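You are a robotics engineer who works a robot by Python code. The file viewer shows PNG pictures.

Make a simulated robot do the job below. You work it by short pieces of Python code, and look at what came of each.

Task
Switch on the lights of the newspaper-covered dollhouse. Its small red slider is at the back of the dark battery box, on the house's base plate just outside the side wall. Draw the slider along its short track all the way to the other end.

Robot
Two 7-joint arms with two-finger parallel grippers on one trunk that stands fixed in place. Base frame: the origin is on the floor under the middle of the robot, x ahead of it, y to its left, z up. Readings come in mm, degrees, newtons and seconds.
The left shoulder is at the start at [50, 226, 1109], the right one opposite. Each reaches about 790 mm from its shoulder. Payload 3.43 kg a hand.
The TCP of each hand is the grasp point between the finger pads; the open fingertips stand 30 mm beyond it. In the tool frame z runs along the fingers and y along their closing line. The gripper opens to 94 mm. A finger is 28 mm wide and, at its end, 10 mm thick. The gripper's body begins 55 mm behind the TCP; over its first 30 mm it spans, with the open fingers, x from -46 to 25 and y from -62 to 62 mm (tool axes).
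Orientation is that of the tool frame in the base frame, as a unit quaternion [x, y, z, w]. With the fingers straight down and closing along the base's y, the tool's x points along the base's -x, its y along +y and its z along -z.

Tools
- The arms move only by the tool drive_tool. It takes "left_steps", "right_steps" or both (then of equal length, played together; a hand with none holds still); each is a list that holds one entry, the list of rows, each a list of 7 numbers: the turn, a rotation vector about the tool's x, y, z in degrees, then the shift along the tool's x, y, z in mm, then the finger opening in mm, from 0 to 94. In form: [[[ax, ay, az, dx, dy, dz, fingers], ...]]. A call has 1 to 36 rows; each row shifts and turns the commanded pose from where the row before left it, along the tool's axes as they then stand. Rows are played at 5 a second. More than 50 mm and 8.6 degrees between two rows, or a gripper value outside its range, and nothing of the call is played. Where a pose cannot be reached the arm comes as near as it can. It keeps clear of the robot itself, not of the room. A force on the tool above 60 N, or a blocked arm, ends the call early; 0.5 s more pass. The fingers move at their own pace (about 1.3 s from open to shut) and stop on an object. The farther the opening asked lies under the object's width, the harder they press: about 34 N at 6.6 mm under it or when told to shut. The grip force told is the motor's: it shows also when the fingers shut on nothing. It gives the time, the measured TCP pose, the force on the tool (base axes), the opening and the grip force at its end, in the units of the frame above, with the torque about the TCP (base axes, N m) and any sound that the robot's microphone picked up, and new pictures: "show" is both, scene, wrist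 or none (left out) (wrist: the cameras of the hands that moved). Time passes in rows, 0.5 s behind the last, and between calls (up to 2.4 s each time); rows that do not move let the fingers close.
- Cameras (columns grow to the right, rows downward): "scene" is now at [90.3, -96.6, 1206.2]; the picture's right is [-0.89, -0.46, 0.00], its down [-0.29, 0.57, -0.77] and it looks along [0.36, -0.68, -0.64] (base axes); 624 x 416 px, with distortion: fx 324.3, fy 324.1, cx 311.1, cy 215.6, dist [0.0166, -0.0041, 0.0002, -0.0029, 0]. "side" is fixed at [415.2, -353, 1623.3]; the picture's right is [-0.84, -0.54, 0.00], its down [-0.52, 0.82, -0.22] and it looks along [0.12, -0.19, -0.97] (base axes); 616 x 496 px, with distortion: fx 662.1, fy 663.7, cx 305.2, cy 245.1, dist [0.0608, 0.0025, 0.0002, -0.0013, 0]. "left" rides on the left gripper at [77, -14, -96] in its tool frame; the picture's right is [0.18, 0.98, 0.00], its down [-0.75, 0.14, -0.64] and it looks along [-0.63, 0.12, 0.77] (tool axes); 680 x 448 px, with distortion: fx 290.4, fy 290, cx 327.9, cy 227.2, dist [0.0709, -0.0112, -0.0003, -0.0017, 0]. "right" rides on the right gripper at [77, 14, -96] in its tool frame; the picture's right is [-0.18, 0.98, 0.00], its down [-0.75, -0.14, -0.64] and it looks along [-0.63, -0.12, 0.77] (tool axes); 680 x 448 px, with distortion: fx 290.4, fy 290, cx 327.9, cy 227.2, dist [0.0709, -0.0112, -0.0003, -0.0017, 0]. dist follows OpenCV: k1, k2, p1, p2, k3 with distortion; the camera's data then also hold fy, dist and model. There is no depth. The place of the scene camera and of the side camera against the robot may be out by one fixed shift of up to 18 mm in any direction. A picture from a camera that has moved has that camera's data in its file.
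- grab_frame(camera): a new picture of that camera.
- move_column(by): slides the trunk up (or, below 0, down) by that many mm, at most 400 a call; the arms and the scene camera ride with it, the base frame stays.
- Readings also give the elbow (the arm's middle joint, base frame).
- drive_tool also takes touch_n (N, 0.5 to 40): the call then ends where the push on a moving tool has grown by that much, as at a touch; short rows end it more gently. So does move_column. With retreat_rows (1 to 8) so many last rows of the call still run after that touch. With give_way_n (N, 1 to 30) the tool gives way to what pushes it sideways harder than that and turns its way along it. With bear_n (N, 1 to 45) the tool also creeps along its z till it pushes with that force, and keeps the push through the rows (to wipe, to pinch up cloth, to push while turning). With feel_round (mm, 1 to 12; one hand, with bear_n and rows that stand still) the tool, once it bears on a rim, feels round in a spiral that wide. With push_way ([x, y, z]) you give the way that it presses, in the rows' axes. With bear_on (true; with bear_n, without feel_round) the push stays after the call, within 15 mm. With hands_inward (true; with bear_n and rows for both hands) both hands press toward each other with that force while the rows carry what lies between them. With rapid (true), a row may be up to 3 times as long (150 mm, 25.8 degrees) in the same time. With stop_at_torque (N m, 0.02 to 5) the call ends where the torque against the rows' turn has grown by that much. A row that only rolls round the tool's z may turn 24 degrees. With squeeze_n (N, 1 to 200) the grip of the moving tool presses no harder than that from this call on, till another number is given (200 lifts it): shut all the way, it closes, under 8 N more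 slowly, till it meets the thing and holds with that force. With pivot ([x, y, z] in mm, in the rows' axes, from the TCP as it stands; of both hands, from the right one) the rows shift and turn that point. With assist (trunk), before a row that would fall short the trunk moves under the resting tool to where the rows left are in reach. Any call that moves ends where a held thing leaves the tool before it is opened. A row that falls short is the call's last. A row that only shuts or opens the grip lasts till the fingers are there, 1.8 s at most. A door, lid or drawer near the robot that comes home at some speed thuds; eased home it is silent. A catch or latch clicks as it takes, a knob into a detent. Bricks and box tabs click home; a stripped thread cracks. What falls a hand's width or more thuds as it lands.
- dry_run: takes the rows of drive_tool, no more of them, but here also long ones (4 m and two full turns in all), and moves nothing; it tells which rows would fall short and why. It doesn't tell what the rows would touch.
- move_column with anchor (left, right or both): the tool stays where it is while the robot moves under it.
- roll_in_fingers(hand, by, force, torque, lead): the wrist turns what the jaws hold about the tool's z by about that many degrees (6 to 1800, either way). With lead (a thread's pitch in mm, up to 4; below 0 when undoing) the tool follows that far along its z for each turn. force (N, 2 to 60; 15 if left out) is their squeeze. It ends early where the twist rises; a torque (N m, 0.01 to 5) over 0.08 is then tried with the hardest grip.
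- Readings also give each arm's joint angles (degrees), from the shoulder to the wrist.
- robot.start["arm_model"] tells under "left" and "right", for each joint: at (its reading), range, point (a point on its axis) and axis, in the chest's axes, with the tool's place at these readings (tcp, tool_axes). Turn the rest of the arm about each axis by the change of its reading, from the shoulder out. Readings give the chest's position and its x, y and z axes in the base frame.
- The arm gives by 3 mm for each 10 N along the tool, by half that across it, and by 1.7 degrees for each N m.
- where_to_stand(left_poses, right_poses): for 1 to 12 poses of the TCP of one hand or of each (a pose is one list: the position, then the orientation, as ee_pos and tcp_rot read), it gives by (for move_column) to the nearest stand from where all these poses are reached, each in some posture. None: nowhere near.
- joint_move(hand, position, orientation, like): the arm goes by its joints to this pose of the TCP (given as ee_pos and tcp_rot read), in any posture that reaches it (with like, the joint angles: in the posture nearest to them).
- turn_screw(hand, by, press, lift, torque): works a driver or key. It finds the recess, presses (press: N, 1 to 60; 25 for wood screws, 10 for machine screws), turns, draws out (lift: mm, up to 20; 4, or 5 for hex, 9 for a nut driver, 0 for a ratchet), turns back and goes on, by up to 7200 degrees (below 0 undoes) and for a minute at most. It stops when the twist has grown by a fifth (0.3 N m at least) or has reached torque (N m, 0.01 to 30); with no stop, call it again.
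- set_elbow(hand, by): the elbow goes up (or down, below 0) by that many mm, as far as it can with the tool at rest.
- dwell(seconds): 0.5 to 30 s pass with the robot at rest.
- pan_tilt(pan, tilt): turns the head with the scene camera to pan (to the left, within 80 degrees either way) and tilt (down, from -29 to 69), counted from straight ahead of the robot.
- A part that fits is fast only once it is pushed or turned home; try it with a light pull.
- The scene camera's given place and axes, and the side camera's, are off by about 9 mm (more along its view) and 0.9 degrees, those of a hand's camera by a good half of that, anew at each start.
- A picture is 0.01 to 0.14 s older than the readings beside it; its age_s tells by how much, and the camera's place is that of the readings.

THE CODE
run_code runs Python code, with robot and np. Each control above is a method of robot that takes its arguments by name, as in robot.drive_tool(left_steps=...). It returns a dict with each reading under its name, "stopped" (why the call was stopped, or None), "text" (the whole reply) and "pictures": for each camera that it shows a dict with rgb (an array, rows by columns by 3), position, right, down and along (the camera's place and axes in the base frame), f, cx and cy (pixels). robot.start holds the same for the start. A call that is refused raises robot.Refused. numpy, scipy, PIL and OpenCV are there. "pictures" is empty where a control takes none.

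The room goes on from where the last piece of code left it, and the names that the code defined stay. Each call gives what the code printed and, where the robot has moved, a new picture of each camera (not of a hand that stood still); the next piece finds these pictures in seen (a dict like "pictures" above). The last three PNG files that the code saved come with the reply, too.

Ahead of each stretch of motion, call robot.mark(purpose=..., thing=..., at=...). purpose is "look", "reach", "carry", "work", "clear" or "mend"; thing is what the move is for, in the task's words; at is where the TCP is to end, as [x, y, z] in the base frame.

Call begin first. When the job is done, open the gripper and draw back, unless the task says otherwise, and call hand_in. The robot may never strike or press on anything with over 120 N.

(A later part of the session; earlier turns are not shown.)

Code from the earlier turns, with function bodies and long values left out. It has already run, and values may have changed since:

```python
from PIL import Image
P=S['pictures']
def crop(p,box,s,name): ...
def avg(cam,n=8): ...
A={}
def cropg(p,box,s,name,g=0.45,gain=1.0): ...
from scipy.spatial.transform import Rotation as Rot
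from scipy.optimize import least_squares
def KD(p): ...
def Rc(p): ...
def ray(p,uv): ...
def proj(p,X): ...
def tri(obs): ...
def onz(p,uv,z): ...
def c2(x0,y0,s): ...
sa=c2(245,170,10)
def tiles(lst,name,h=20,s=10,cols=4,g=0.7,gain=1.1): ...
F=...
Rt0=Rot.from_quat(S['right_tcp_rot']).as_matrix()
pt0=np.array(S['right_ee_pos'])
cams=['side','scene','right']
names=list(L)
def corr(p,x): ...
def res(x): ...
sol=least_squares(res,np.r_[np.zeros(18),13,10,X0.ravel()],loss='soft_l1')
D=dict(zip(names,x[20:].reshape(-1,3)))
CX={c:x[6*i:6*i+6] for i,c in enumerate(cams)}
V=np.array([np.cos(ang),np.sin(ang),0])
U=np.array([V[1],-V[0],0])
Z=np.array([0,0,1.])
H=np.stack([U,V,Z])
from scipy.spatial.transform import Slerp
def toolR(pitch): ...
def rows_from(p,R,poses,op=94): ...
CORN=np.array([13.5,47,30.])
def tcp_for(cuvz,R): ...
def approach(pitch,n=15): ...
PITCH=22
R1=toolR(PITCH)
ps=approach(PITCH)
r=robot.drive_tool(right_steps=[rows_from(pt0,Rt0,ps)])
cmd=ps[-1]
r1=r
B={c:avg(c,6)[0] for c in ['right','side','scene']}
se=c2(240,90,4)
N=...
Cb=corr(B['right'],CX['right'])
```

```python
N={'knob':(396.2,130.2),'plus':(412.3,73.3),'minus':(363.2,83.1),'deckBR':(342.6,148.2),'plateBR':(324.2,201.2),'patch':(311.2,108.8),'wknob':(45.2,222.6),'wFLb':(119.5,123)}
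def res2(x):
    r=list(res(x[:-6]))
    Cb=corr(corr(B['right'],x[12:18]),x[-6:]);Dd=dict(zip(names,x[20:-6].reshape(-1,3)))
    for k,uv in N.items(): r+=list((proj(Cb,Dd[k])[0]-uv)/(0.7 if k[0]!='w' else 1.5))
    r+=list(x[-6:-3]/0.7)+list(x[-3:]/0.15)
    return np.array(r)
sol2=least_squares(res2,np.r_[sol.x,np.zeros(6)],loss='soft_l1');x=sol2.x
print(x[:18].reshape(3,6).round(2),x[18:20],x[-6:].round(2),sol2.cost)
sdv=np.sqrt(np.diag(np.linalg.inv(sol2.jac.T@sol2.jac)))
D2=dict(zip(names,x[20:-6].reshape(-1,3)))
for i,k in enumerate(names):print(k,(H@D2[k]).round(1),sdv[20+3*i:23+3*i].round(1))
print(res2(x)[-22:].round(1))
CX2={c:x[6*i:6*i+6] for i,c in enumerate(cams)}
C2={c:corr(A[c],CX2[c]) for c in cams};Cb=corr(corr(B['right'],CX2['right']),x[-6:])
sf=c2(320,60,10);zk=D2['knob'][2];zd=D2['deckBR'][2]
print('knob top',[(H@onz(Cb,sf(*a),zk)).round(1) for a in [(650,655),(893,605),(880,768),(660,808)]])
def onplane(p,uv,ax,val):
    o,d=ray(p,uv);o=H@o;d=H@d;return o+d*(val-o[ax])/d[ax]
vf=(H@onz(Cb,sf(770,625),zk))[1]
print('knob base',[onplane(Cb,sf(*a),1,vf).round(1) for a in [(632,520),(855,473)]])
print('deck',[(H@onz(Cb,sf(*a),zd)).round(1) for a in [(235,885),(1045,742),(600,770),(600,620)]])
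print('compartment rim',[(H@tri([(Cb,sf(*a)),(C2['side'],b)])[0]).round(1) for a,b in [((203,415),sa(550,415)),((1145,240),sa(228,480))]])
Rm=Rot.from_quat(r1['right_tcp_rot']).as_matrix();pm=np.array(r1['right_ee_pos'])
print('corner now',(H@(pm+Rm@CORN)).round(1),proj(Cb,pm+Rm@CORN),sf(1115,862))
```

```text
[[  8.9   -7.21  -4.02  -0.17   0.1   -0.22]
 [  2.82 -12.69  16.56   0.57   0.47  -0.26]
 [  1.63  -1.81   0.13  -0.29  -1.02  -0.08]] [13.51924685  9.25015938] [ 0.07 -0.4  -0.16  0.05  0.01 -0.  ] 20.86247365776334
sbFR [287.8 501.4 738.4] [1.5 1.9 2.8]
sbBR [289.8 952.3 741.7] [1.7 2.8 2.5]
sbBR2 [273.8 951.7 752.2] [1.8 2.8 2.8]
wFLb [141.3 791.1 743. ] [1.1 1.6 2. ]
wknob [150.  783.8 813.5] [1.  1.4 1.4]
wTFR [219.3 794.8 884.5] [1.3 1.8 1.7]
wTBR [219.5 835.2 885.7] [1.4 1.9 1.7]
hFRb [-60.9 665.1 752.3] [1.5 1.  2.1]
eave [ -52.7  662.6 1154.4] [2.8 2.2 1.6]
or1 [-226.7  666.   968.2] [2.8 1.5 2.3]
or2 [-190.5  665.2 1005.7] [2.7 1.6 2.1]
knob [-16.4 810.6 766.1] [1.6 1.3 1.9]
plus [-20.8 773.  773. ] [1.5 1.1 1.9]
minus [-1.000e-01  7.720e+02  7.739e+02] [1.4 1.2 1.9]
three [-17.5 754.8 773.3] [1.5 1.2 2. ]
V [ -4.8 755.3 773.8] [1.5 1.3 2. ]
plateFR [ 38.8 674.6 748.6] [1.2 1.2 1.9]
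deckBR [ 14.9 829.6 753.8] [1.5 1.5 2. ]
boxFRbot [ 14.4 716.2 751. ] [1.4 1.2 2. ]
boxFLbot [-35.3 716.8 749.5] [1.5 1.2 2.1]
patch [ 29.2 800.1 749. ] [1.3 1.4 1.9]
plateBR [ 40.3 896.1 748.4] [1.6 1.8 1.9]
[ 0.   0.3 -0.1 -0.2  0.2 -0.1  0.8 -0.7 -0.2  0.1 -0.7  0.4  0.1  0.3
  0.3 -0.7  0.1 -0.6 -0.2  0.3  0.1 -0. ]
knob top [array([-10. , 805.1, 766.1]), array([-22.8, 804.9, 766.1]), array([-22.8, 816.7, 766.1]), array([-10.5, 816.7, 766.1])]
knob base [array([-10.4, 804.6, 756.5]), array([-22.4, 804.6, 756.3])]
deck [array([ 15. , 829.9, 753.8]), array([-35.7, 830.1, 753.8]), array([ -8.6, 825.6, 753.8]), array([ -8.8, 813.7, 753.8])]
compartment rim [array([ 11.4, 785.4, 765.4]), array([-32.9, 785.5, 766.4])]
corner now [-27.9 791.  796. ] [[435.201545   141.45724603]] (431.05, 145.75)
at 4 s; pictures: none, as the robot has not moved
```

```python
Rcam_t=Rt0.T@Rc(A['right']);pcam_t=Rt0.T@(A['right']['position']-pt0);print(pcam_t)
def tcp_from_cam(p):
    R=Rc(p)@Rcam_t.T;return np.array(p['position'])-R@pcam_t,R
pb,Rb=tcp_from_cam(B['right']);print(pb,pm,np.degrees(Rot.from_matrix(Rm.T@Rb).as_rotvec()))
print('corner',(H@(pb+Rb@CORN)).round(1),proj(Cb,pb+Rb@CORN))
for c,(sx,sy,o),uv in F:
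    print(c,sx,sy,o,(proj(C2[c],pt0+Rt0@np.array([sx*13.5,sy*(47+o*9.25),30]))[0]-uv).round(1))
print(A['right']['position'],P['right']['position'],seen['right']['position'])
```

```text
[ 78.   12.3 -97. ]
[ 547.84924504 -578.15421919  828.66425543] [ 546.  -574.7  829.1] [-0.10171889  0.0301751  -0.02667891]
corner [-26.8 794.6 795.6] [[431.30867137 147.15584037]]
scene -1 1 1 [ 0.  -0.2]
scene 1 1 1 [0.3 0.6]
scene 1 1 0 [ 0.4 -1.2]
scene -1 -1 0 [-0.6  1.4]
scene 1 -1 1 [-0.1 -0.7]
right 1 -1 0 [ 1.  -0.6]
right -1 -1 0 [0.9 0.3]
right 1 -1 1 [-1.2  0.2]
right 1 1 0 [0.5 0.6]
right -1 1 0 [ 0.  -0.8]
right 1 1 1 [-0.8  0.1]
[ 191.5 -376.4 1087.4] [ 191.5 -376.4 1087.4] [ 479.6 -492.8  889.5]
at 4 s; pictures: none, as the robot has not moved
```

```python
def lin(duvz,fr):
    global cmd
    p,R=cmd;d=H.T@np.array(duvz,float)
    ps=[(p+d*f,R) for f in fr];rows=rows_from(p,R,ps);cmd=ps[-1];return rows
rows=lin((-0.7,10.4,-37.2),[.12,.3,.5,.68,.83,.94,1])
robot.mark(purpose='reach',thing='red slider of the battery box',at=[float(a) for a in cmd[0]])
r=robot.drive_tool(right_steps=[rows],touch_n=4);r2_=r
print(r['stopped'],r['right_ee_pos'],r['right_force'],cmd[0].round(1))
E=avg('right',6)[0];Ce=corr(corr(E,CX2['right']),x[-6:])
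pe,Re=tcp_from_cam(E);print('corner',(H@(pe+Re@CORN)).round(1))
for k in ['knob','plus','minus','deckBR']:print(k,proj(Ce,D2[k]).round(1))
cropg(E,(330,80,490,220),8,'a.png',0.5,2.0)
```

```text
None [554.2, -582.8, 791.1] [0.3, 0.1, -0.2] [ 554.3 -582.2  790.7]
corner [-28.9 803.7 758.9]
knob [[405. 174.]]
plus [[427.1 120. ]]
minus [[366.5 131.7]]
deckBR [[343.  186.9]]
at 6 s; pictures: scene, right, side, a.png
```

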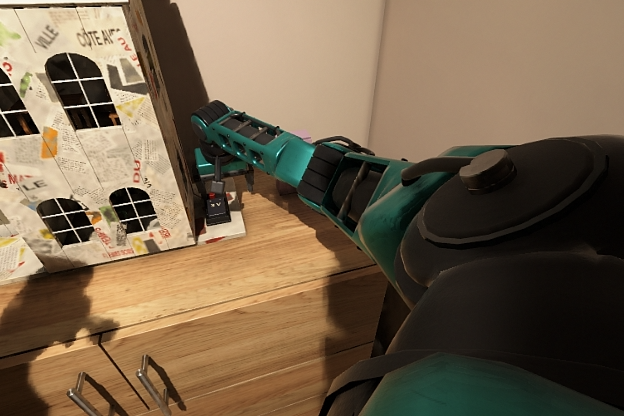

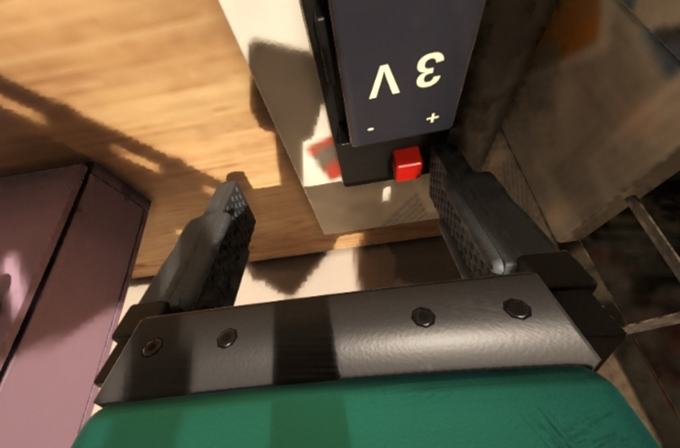

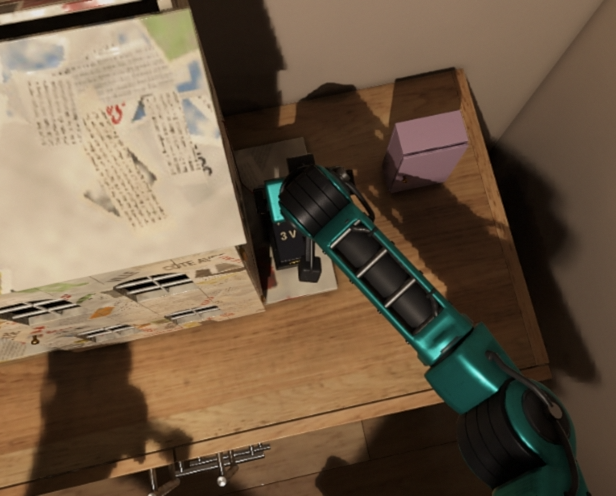

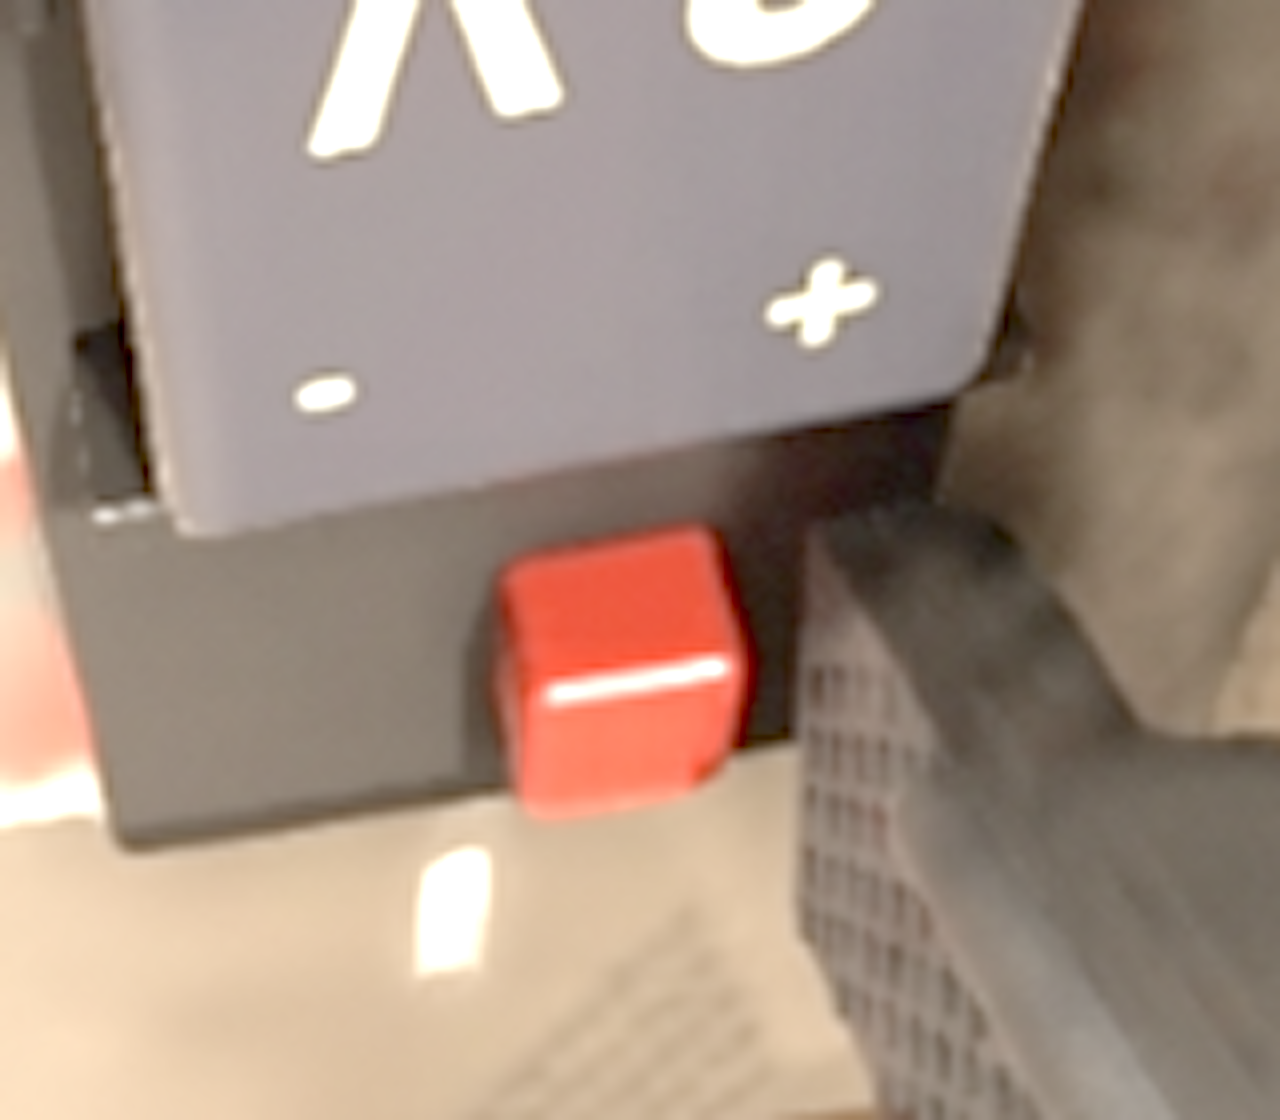

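```python
st=np.cumsum([1.5]*3+[1.0]*8+[0.6]*12)
rows=lin((st[-1],0,0),st/st[-1])
robot.mark(purpose='work',thing='red slider of the battery box',at=[float(a) for a in cmd[0]-U*2.5])
r=robot.drive_tool(right_steps=[rows],touch_n=7);r3=r
print(r['text']);print('moved',(H@(np.array(r['right_ee_pos'])-r2_['right_ee_pos'])).round(1),'force',(H@np.array(r['right_force'])).round(1))
G=avg('right',4)[0]
cropg(G,(350,80,510,220),8,'a.png',0.5,2.0)
```

```text
t: 11.0
left_ee_pos: [474.8, -36.2, 974.0]
left_tcp_rot: [-0.001, 1.0, -0.001, 0.0]
left_force: [0.3, -0.5, 0.4]
left_ft_torque: [0.01, 0.02, 0.01]
left_opening: 93.9
left_finger_force: 0.0
left_joint angles: [89.5, 4.0, -78.4, 74.0, 86.3, -101.0, 69.6]
left_elbow: [351.8, 229.2, 1110.8]
right_ee_pos: [541.1, -594.3, 790.6]
right_tcp_rot: [0.376, 0.907, -0.069, 0.178]
right_force: [5.6, 3.7, 1.2]
right_ft_torque: [0.12, -0.11, -0.07]
right_opening: 94.1
right_finger_force: 0.1
right_joint angles: [46.3, 48.7, -27.0, 48.3, 41.5, -70.8, 30.9]
right_elbow: [213.9, -450.6, 978.3]
right joints allow a turn about the tool's z of: [180.0, -210.0]
trunk travel left (down, up): [-136.0, 130.0]
chest position: [-0.2, -0.1, 1109.5]
chest axes: [[1.0, 0.0, -0.0004], [0.0, 1.0, -0.0002], [0.0004, 0.0002, 1.0]]
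head pan, tilt: [-62.5, 39.7]
heard: click
moved [17.4 -1.1 -0.5] force [-6.6  1.3  1.2]
at 11 s; pictures: scene, right, side, a.png
```

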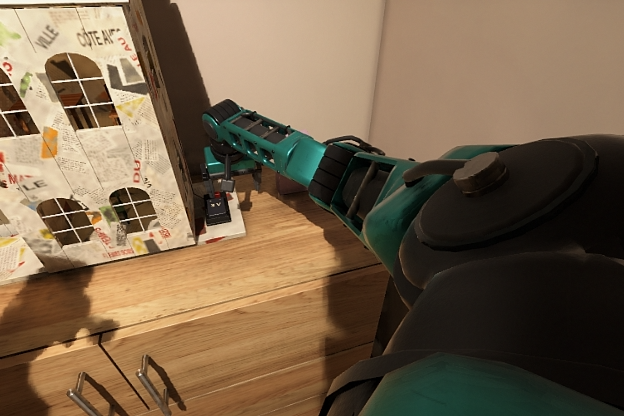

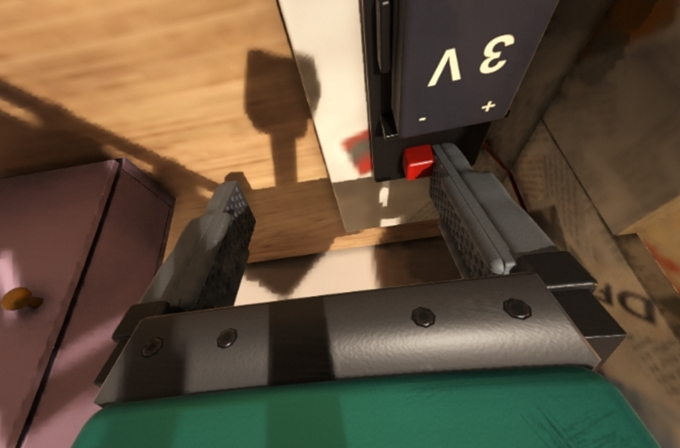

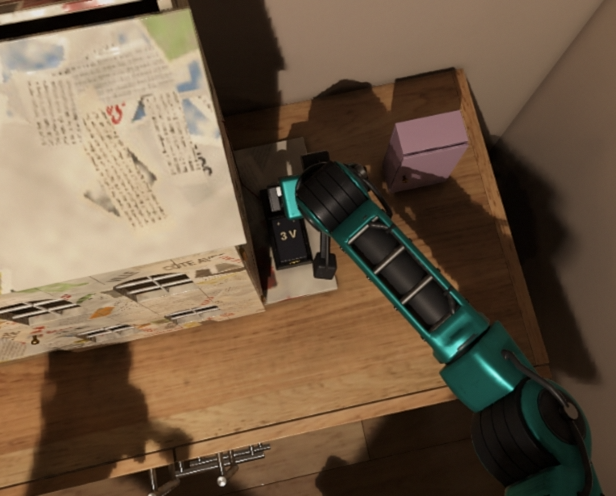

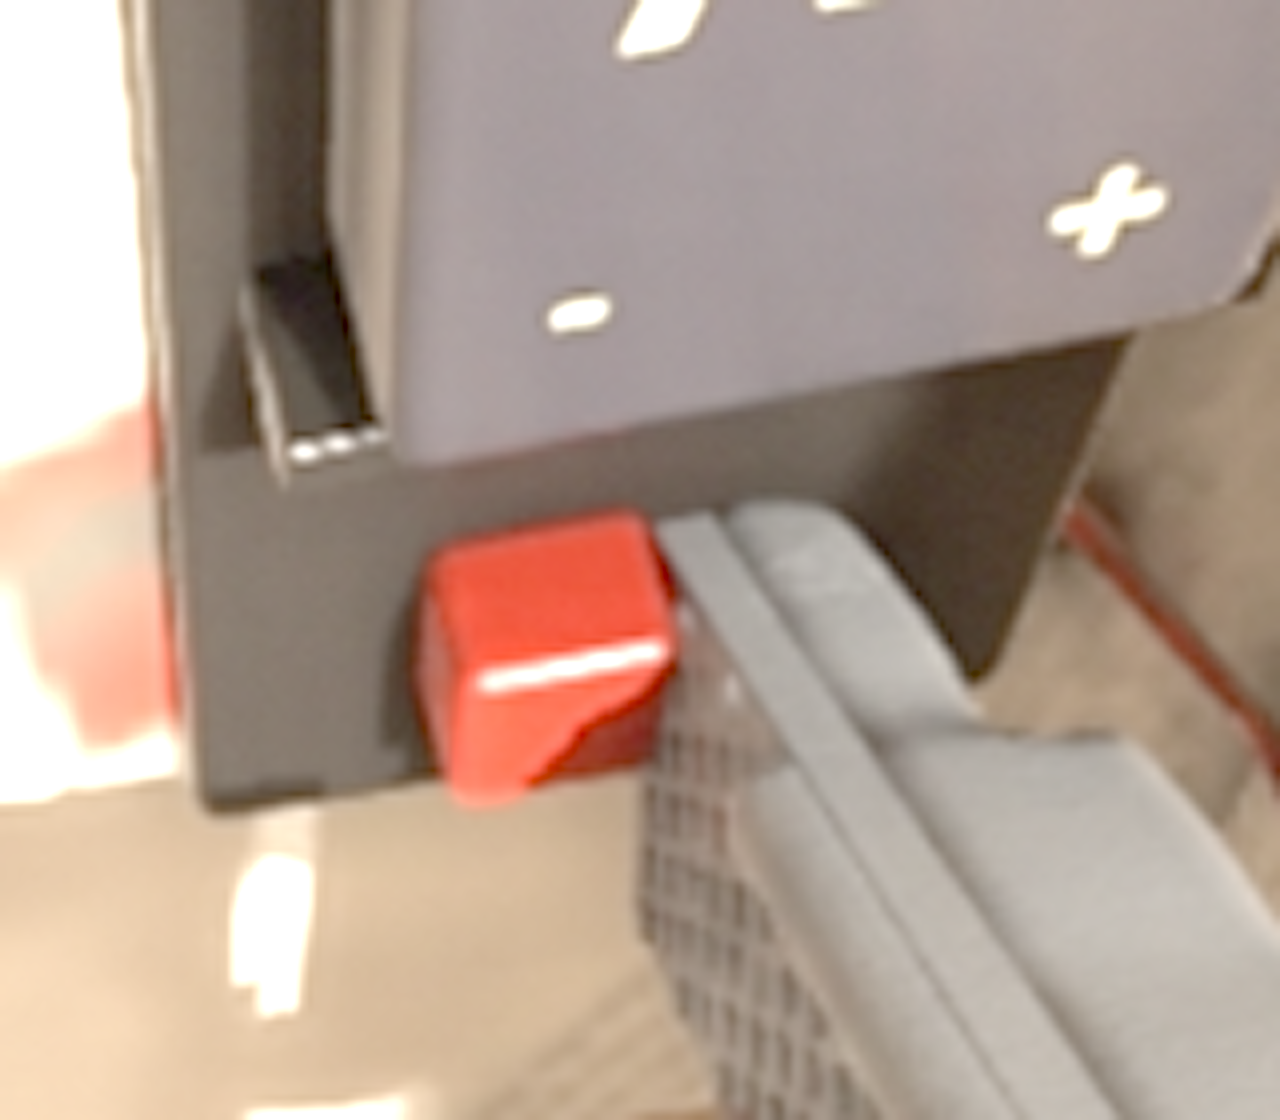

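```python
Cg=corr(corr(G,CX2['right']),x[-6:]);sg=c2(350,80,8);sh=c2(330,80,8)
for nm,Cc,s_,dk,kb in [('before',Ce,sh,[(118,855),(950,420)],[(497,568),(712,522)]),('after',Cg,sg,[(200,815),(990,685)],[(425,555),(643,508)])]:
    d=[(H@onz(Cc,s_(*a),754))[0] for a in dk];k=[(H@onz(Cc,s_(*a),756))[0] for a in kb]
    print(nm,np.round(d,1),np.round(k,1),'offset from deck middle',round(np.mean(k)-np.mean(d),1))
print(r3['stopped'])
# retreat plan
p,R=cmd
way=[(-2.5,0,0),(-5,-.3,1.5),(-5.5,-2,8),(-5,-6,21),(-1,-16,41),(6,-34,65),(14,-60,89),(22,-92,110),(29,-124,126),(34,-150,136),(37,-166,141),(38,-172,143)]
psr=[(p+H.T@np.array(w,float),R) for w in way];rowsr=rows_from(p,R,psr)
print(robot.dry_run(right_steps=[rowsr])['text'],(H@psr[-1][0]).round())
```

```text
before [ 14.1 -36.9] [-11.7 -23.9] offset from deck middle -6.4
after [ 13.5 -37.5] [ -0.3 -12.4] offset from deck middle 5.7
None
every row is in reach [ 76. 632. 934.]
at 11 s; pictures: scene, side
```

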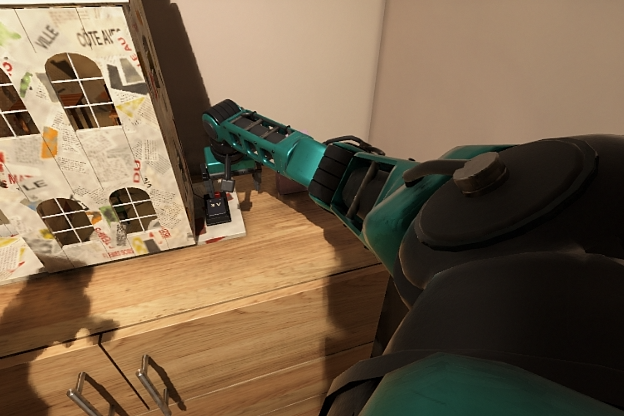

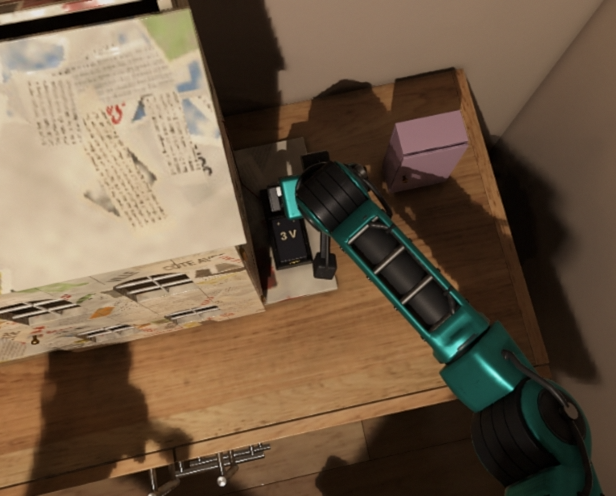

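```python
robot.mark(purpose='clear',thing='red slider of the battery box',at=[float(a) for a in psr[-1][0]])
r=robot.drive_tool(right_steps=[rowsr]);cmd=psr[-1]
print(r['stopped']);print(r['text'])
Fz={c:avg(c,4)[0] for c in ['side','scene']}
Image.fromarray(np.hstack([A['scene']['rgb'][:300,:330],Fz['scene']['rgb'][:300,:330]])).resize((1320,600),Image.BICUBIC).save('a.png')
Image.fromarray(np.hstack([A['side']['rgb'][100:320,210:480],Fz['side']['rgb'][100:320,210:480]])).resize((1620,660),Image.BICUBIC).save('b.png')
```

```text
None
t: 13.9
left_ee_pos: [474.6, -36.4, 974.1]
left_tcp_rot: [-0.001, 1.0, -0.001, 0.0]
left_force: [0.0, 0.3, -0.2]
left_ft_torque: [0.04, -0.02, -0.01]
left_opening: 93.9
left_finger_force: 0.2
left_joint angles: [89.4, 4.0, -78.4, 74.0, 86.2, -100.9, 69.6]
left_elbow: [351.8, 229.2, 1110.8]
right_ee_pos: [391.9, -501.0, 933.5]
right_tcp_rot: [0.377, 0.906, -0.072, 0.177]
right_force: [-0.4, 0.5, -0.4]
right_ft_torque: [0.0, 0.0, -0.01]
right_opening: 94.1
right_finger_force: 0.1
right_joint angles: [-4.9, 76.8, 14.6, 112.0, 61.4, -93.3, 60.9]
right_elbow: [66.5, -524.0, 1043.6]
right joints allow a turn about the tool's z of: [130.0, -230.0]
trunk travel left (down, up): [-136.0, 130.0]
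chest position: [-0.4, -0.3, 1110.0]
chest axes: [[1.0, 0.0, -0.0001], [0.0, 1.0, 0.0001], [0.0001, -0.0001, 1.0]]
head pan, tilt: [-62.5, 39.7]
at 14 s; pictures: scene, right, side, a.png, b.png
```

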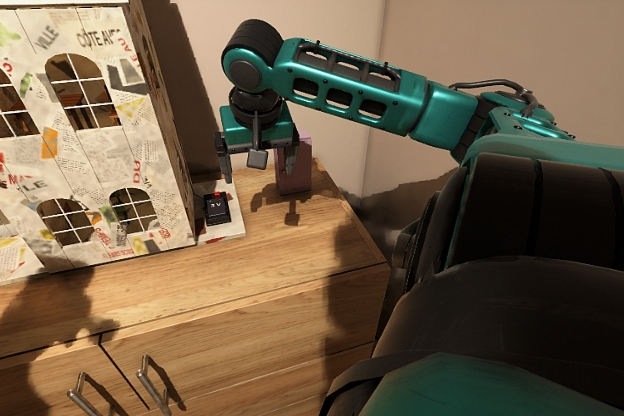

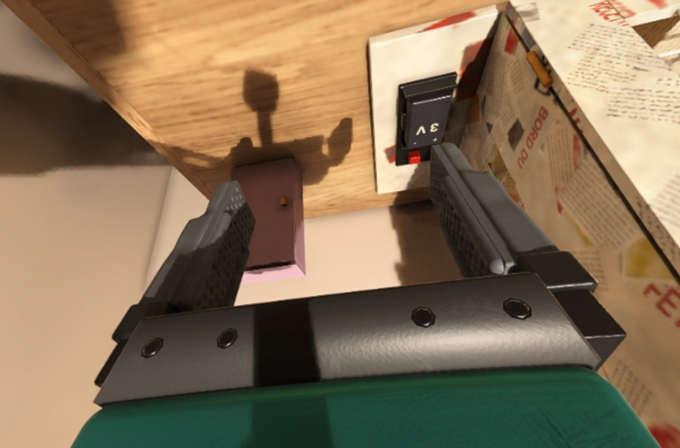

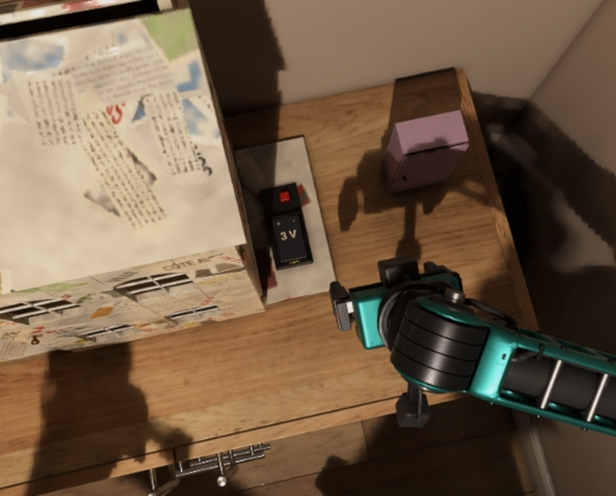

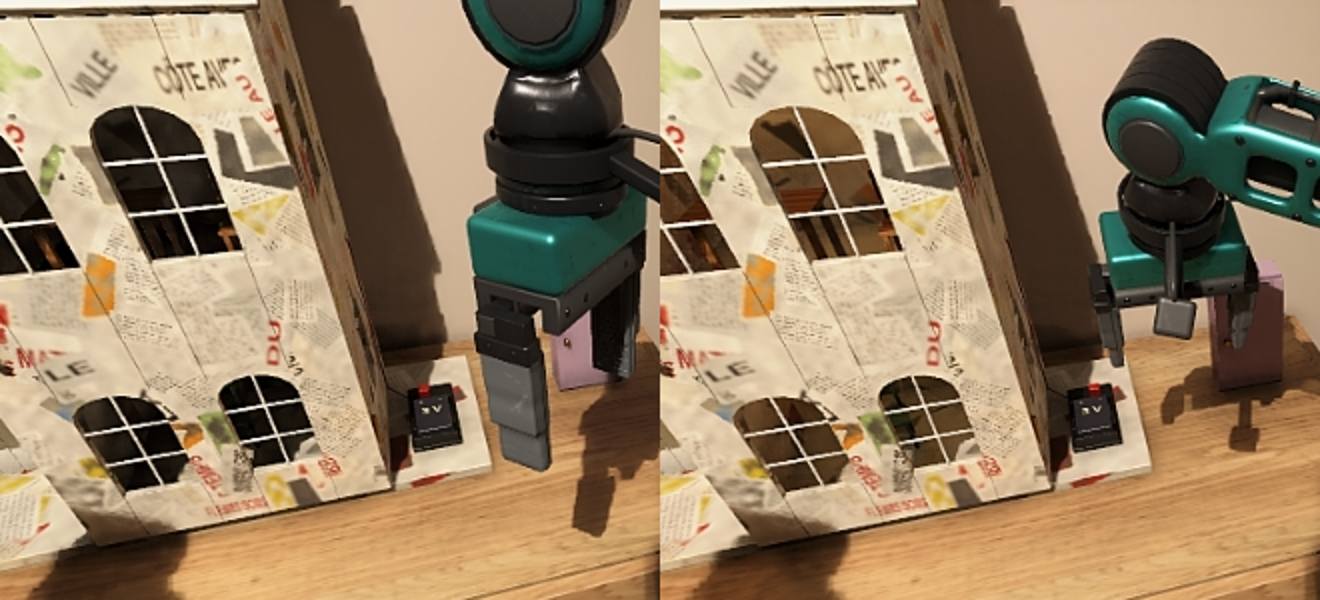

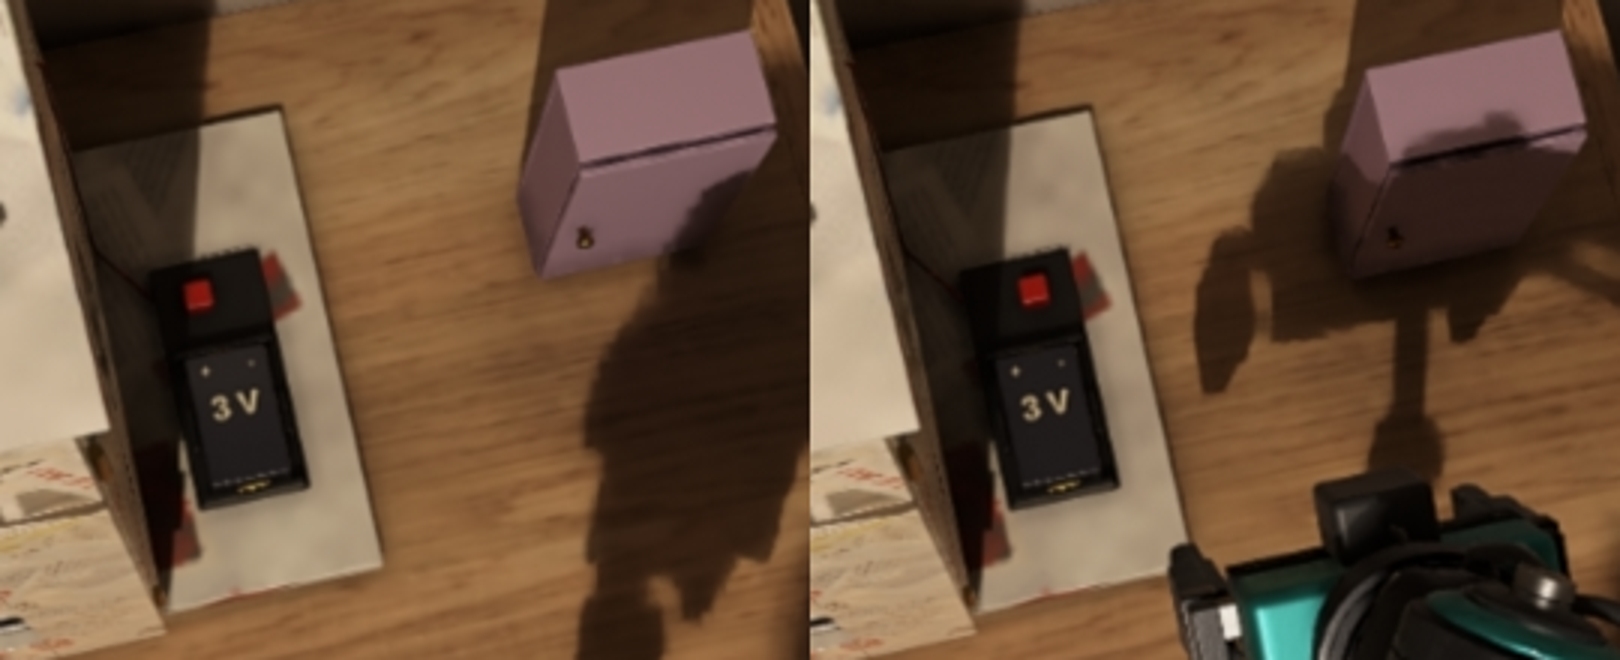

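```python
def redc(p,box):
    a=p['rgbf'][box[1]:box[3],box[0]:box[2]];w=np.clip(a[...,0]-a[...,1]-30,0,60);yy,xx=np.mgrid[box[1]:box[3],box[0]:box[2]]
    return (xx*w).sum()/w.sum(),(yy*w).sum()/w.sum(),w.sum()/60
a=redc(A['side'],(266,187,293,210));b=redc(Fz['side'],(266,187,293,210));print(a,b)
print((H@onz(C2['side'],a[:2],765)).round(1),(H@onz(C2['side'],b[:2],765)).round(1))
print('deck',[(H@onz(C2['side'],uv,754)).round(1) for uv in [sa(148,205),sa(507,130)]])
Fz['right']=avg('right',6)[0]
cropg(Fz['right'],(385,125,445,180),16,'a.png',0.5,2)
cropg(Fz['side'],(245,170,325,280),10,'b.png',0.5,2.5)
Cf=corr(corr(Fz['right'],CX2['right']),x[-6:])
```

```text
(np.float64(275.80863722472174), np.float64(198.04718209803457), np.float64(70.38333333333334)) (np.float64(284.1847987288136), np.float64(196.30640889830508), np.float64(78.66666666666667))
[-16.4 810.2 765. ] [ -4.7 810.2 765. ]
deck [array([-36. , 829.5, 754. ]), array([ 14.7, 829.7, 754. ])]
at 14 s; pictures: a.png, b.png
```

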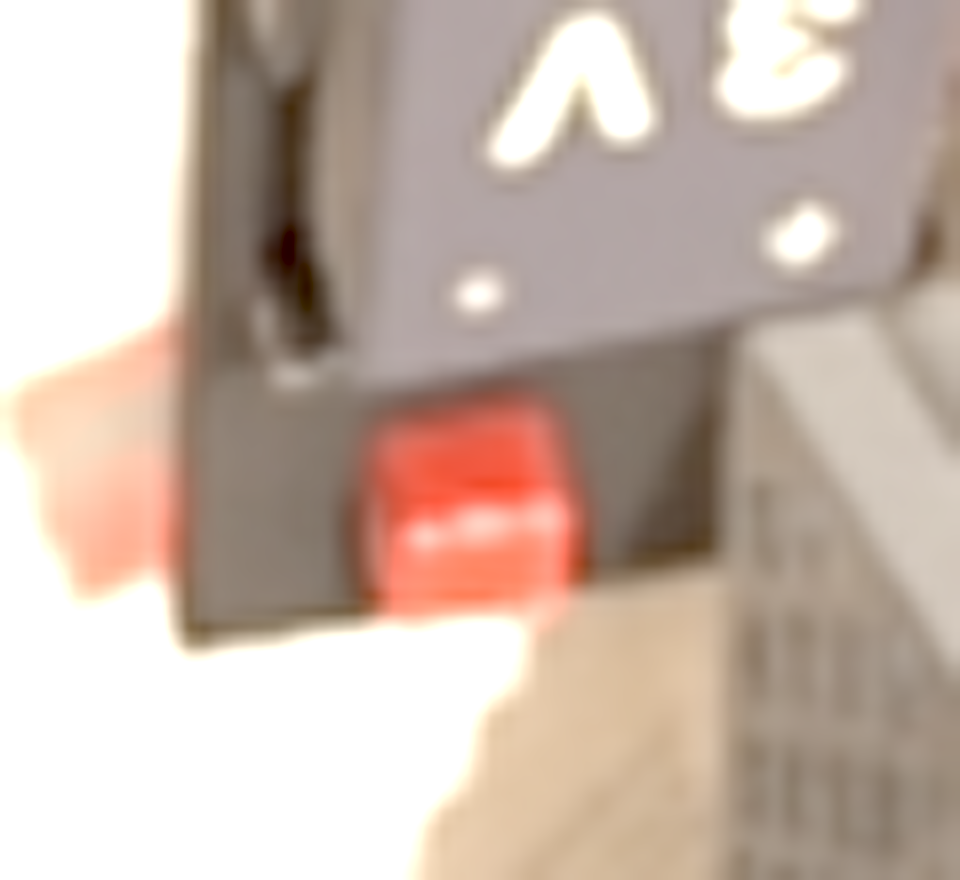

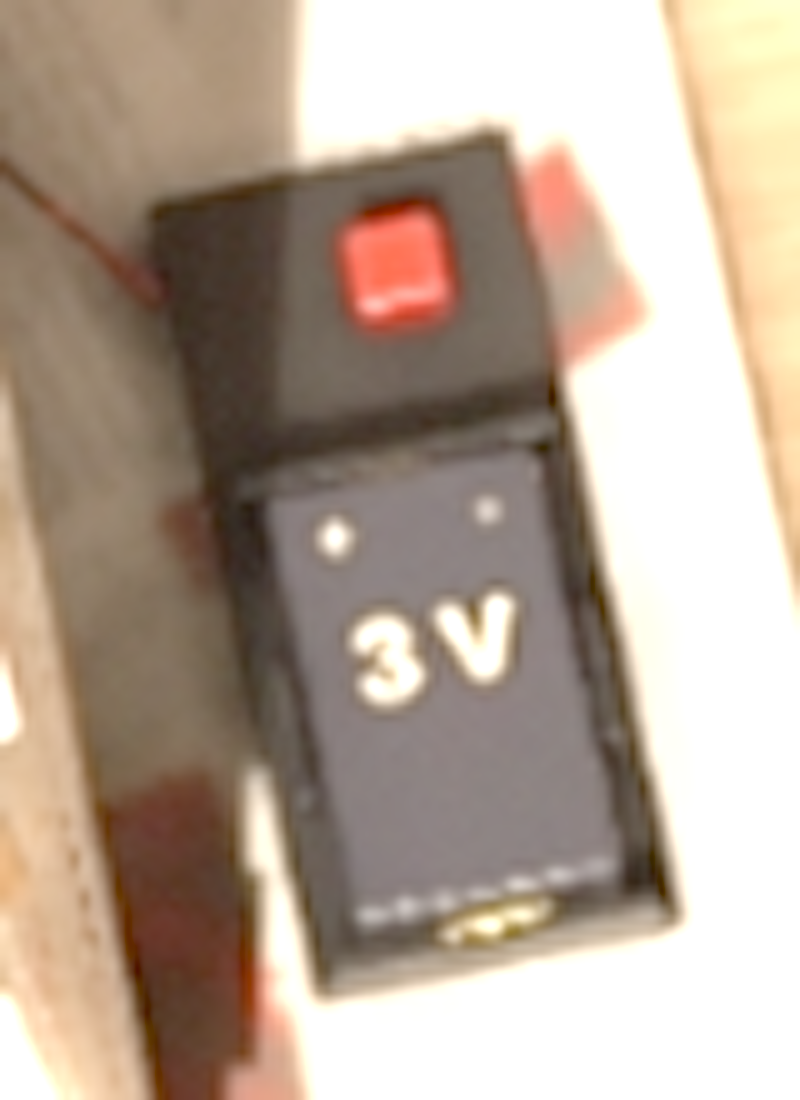

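Request:
hand_in()

```text
Handed in.
```

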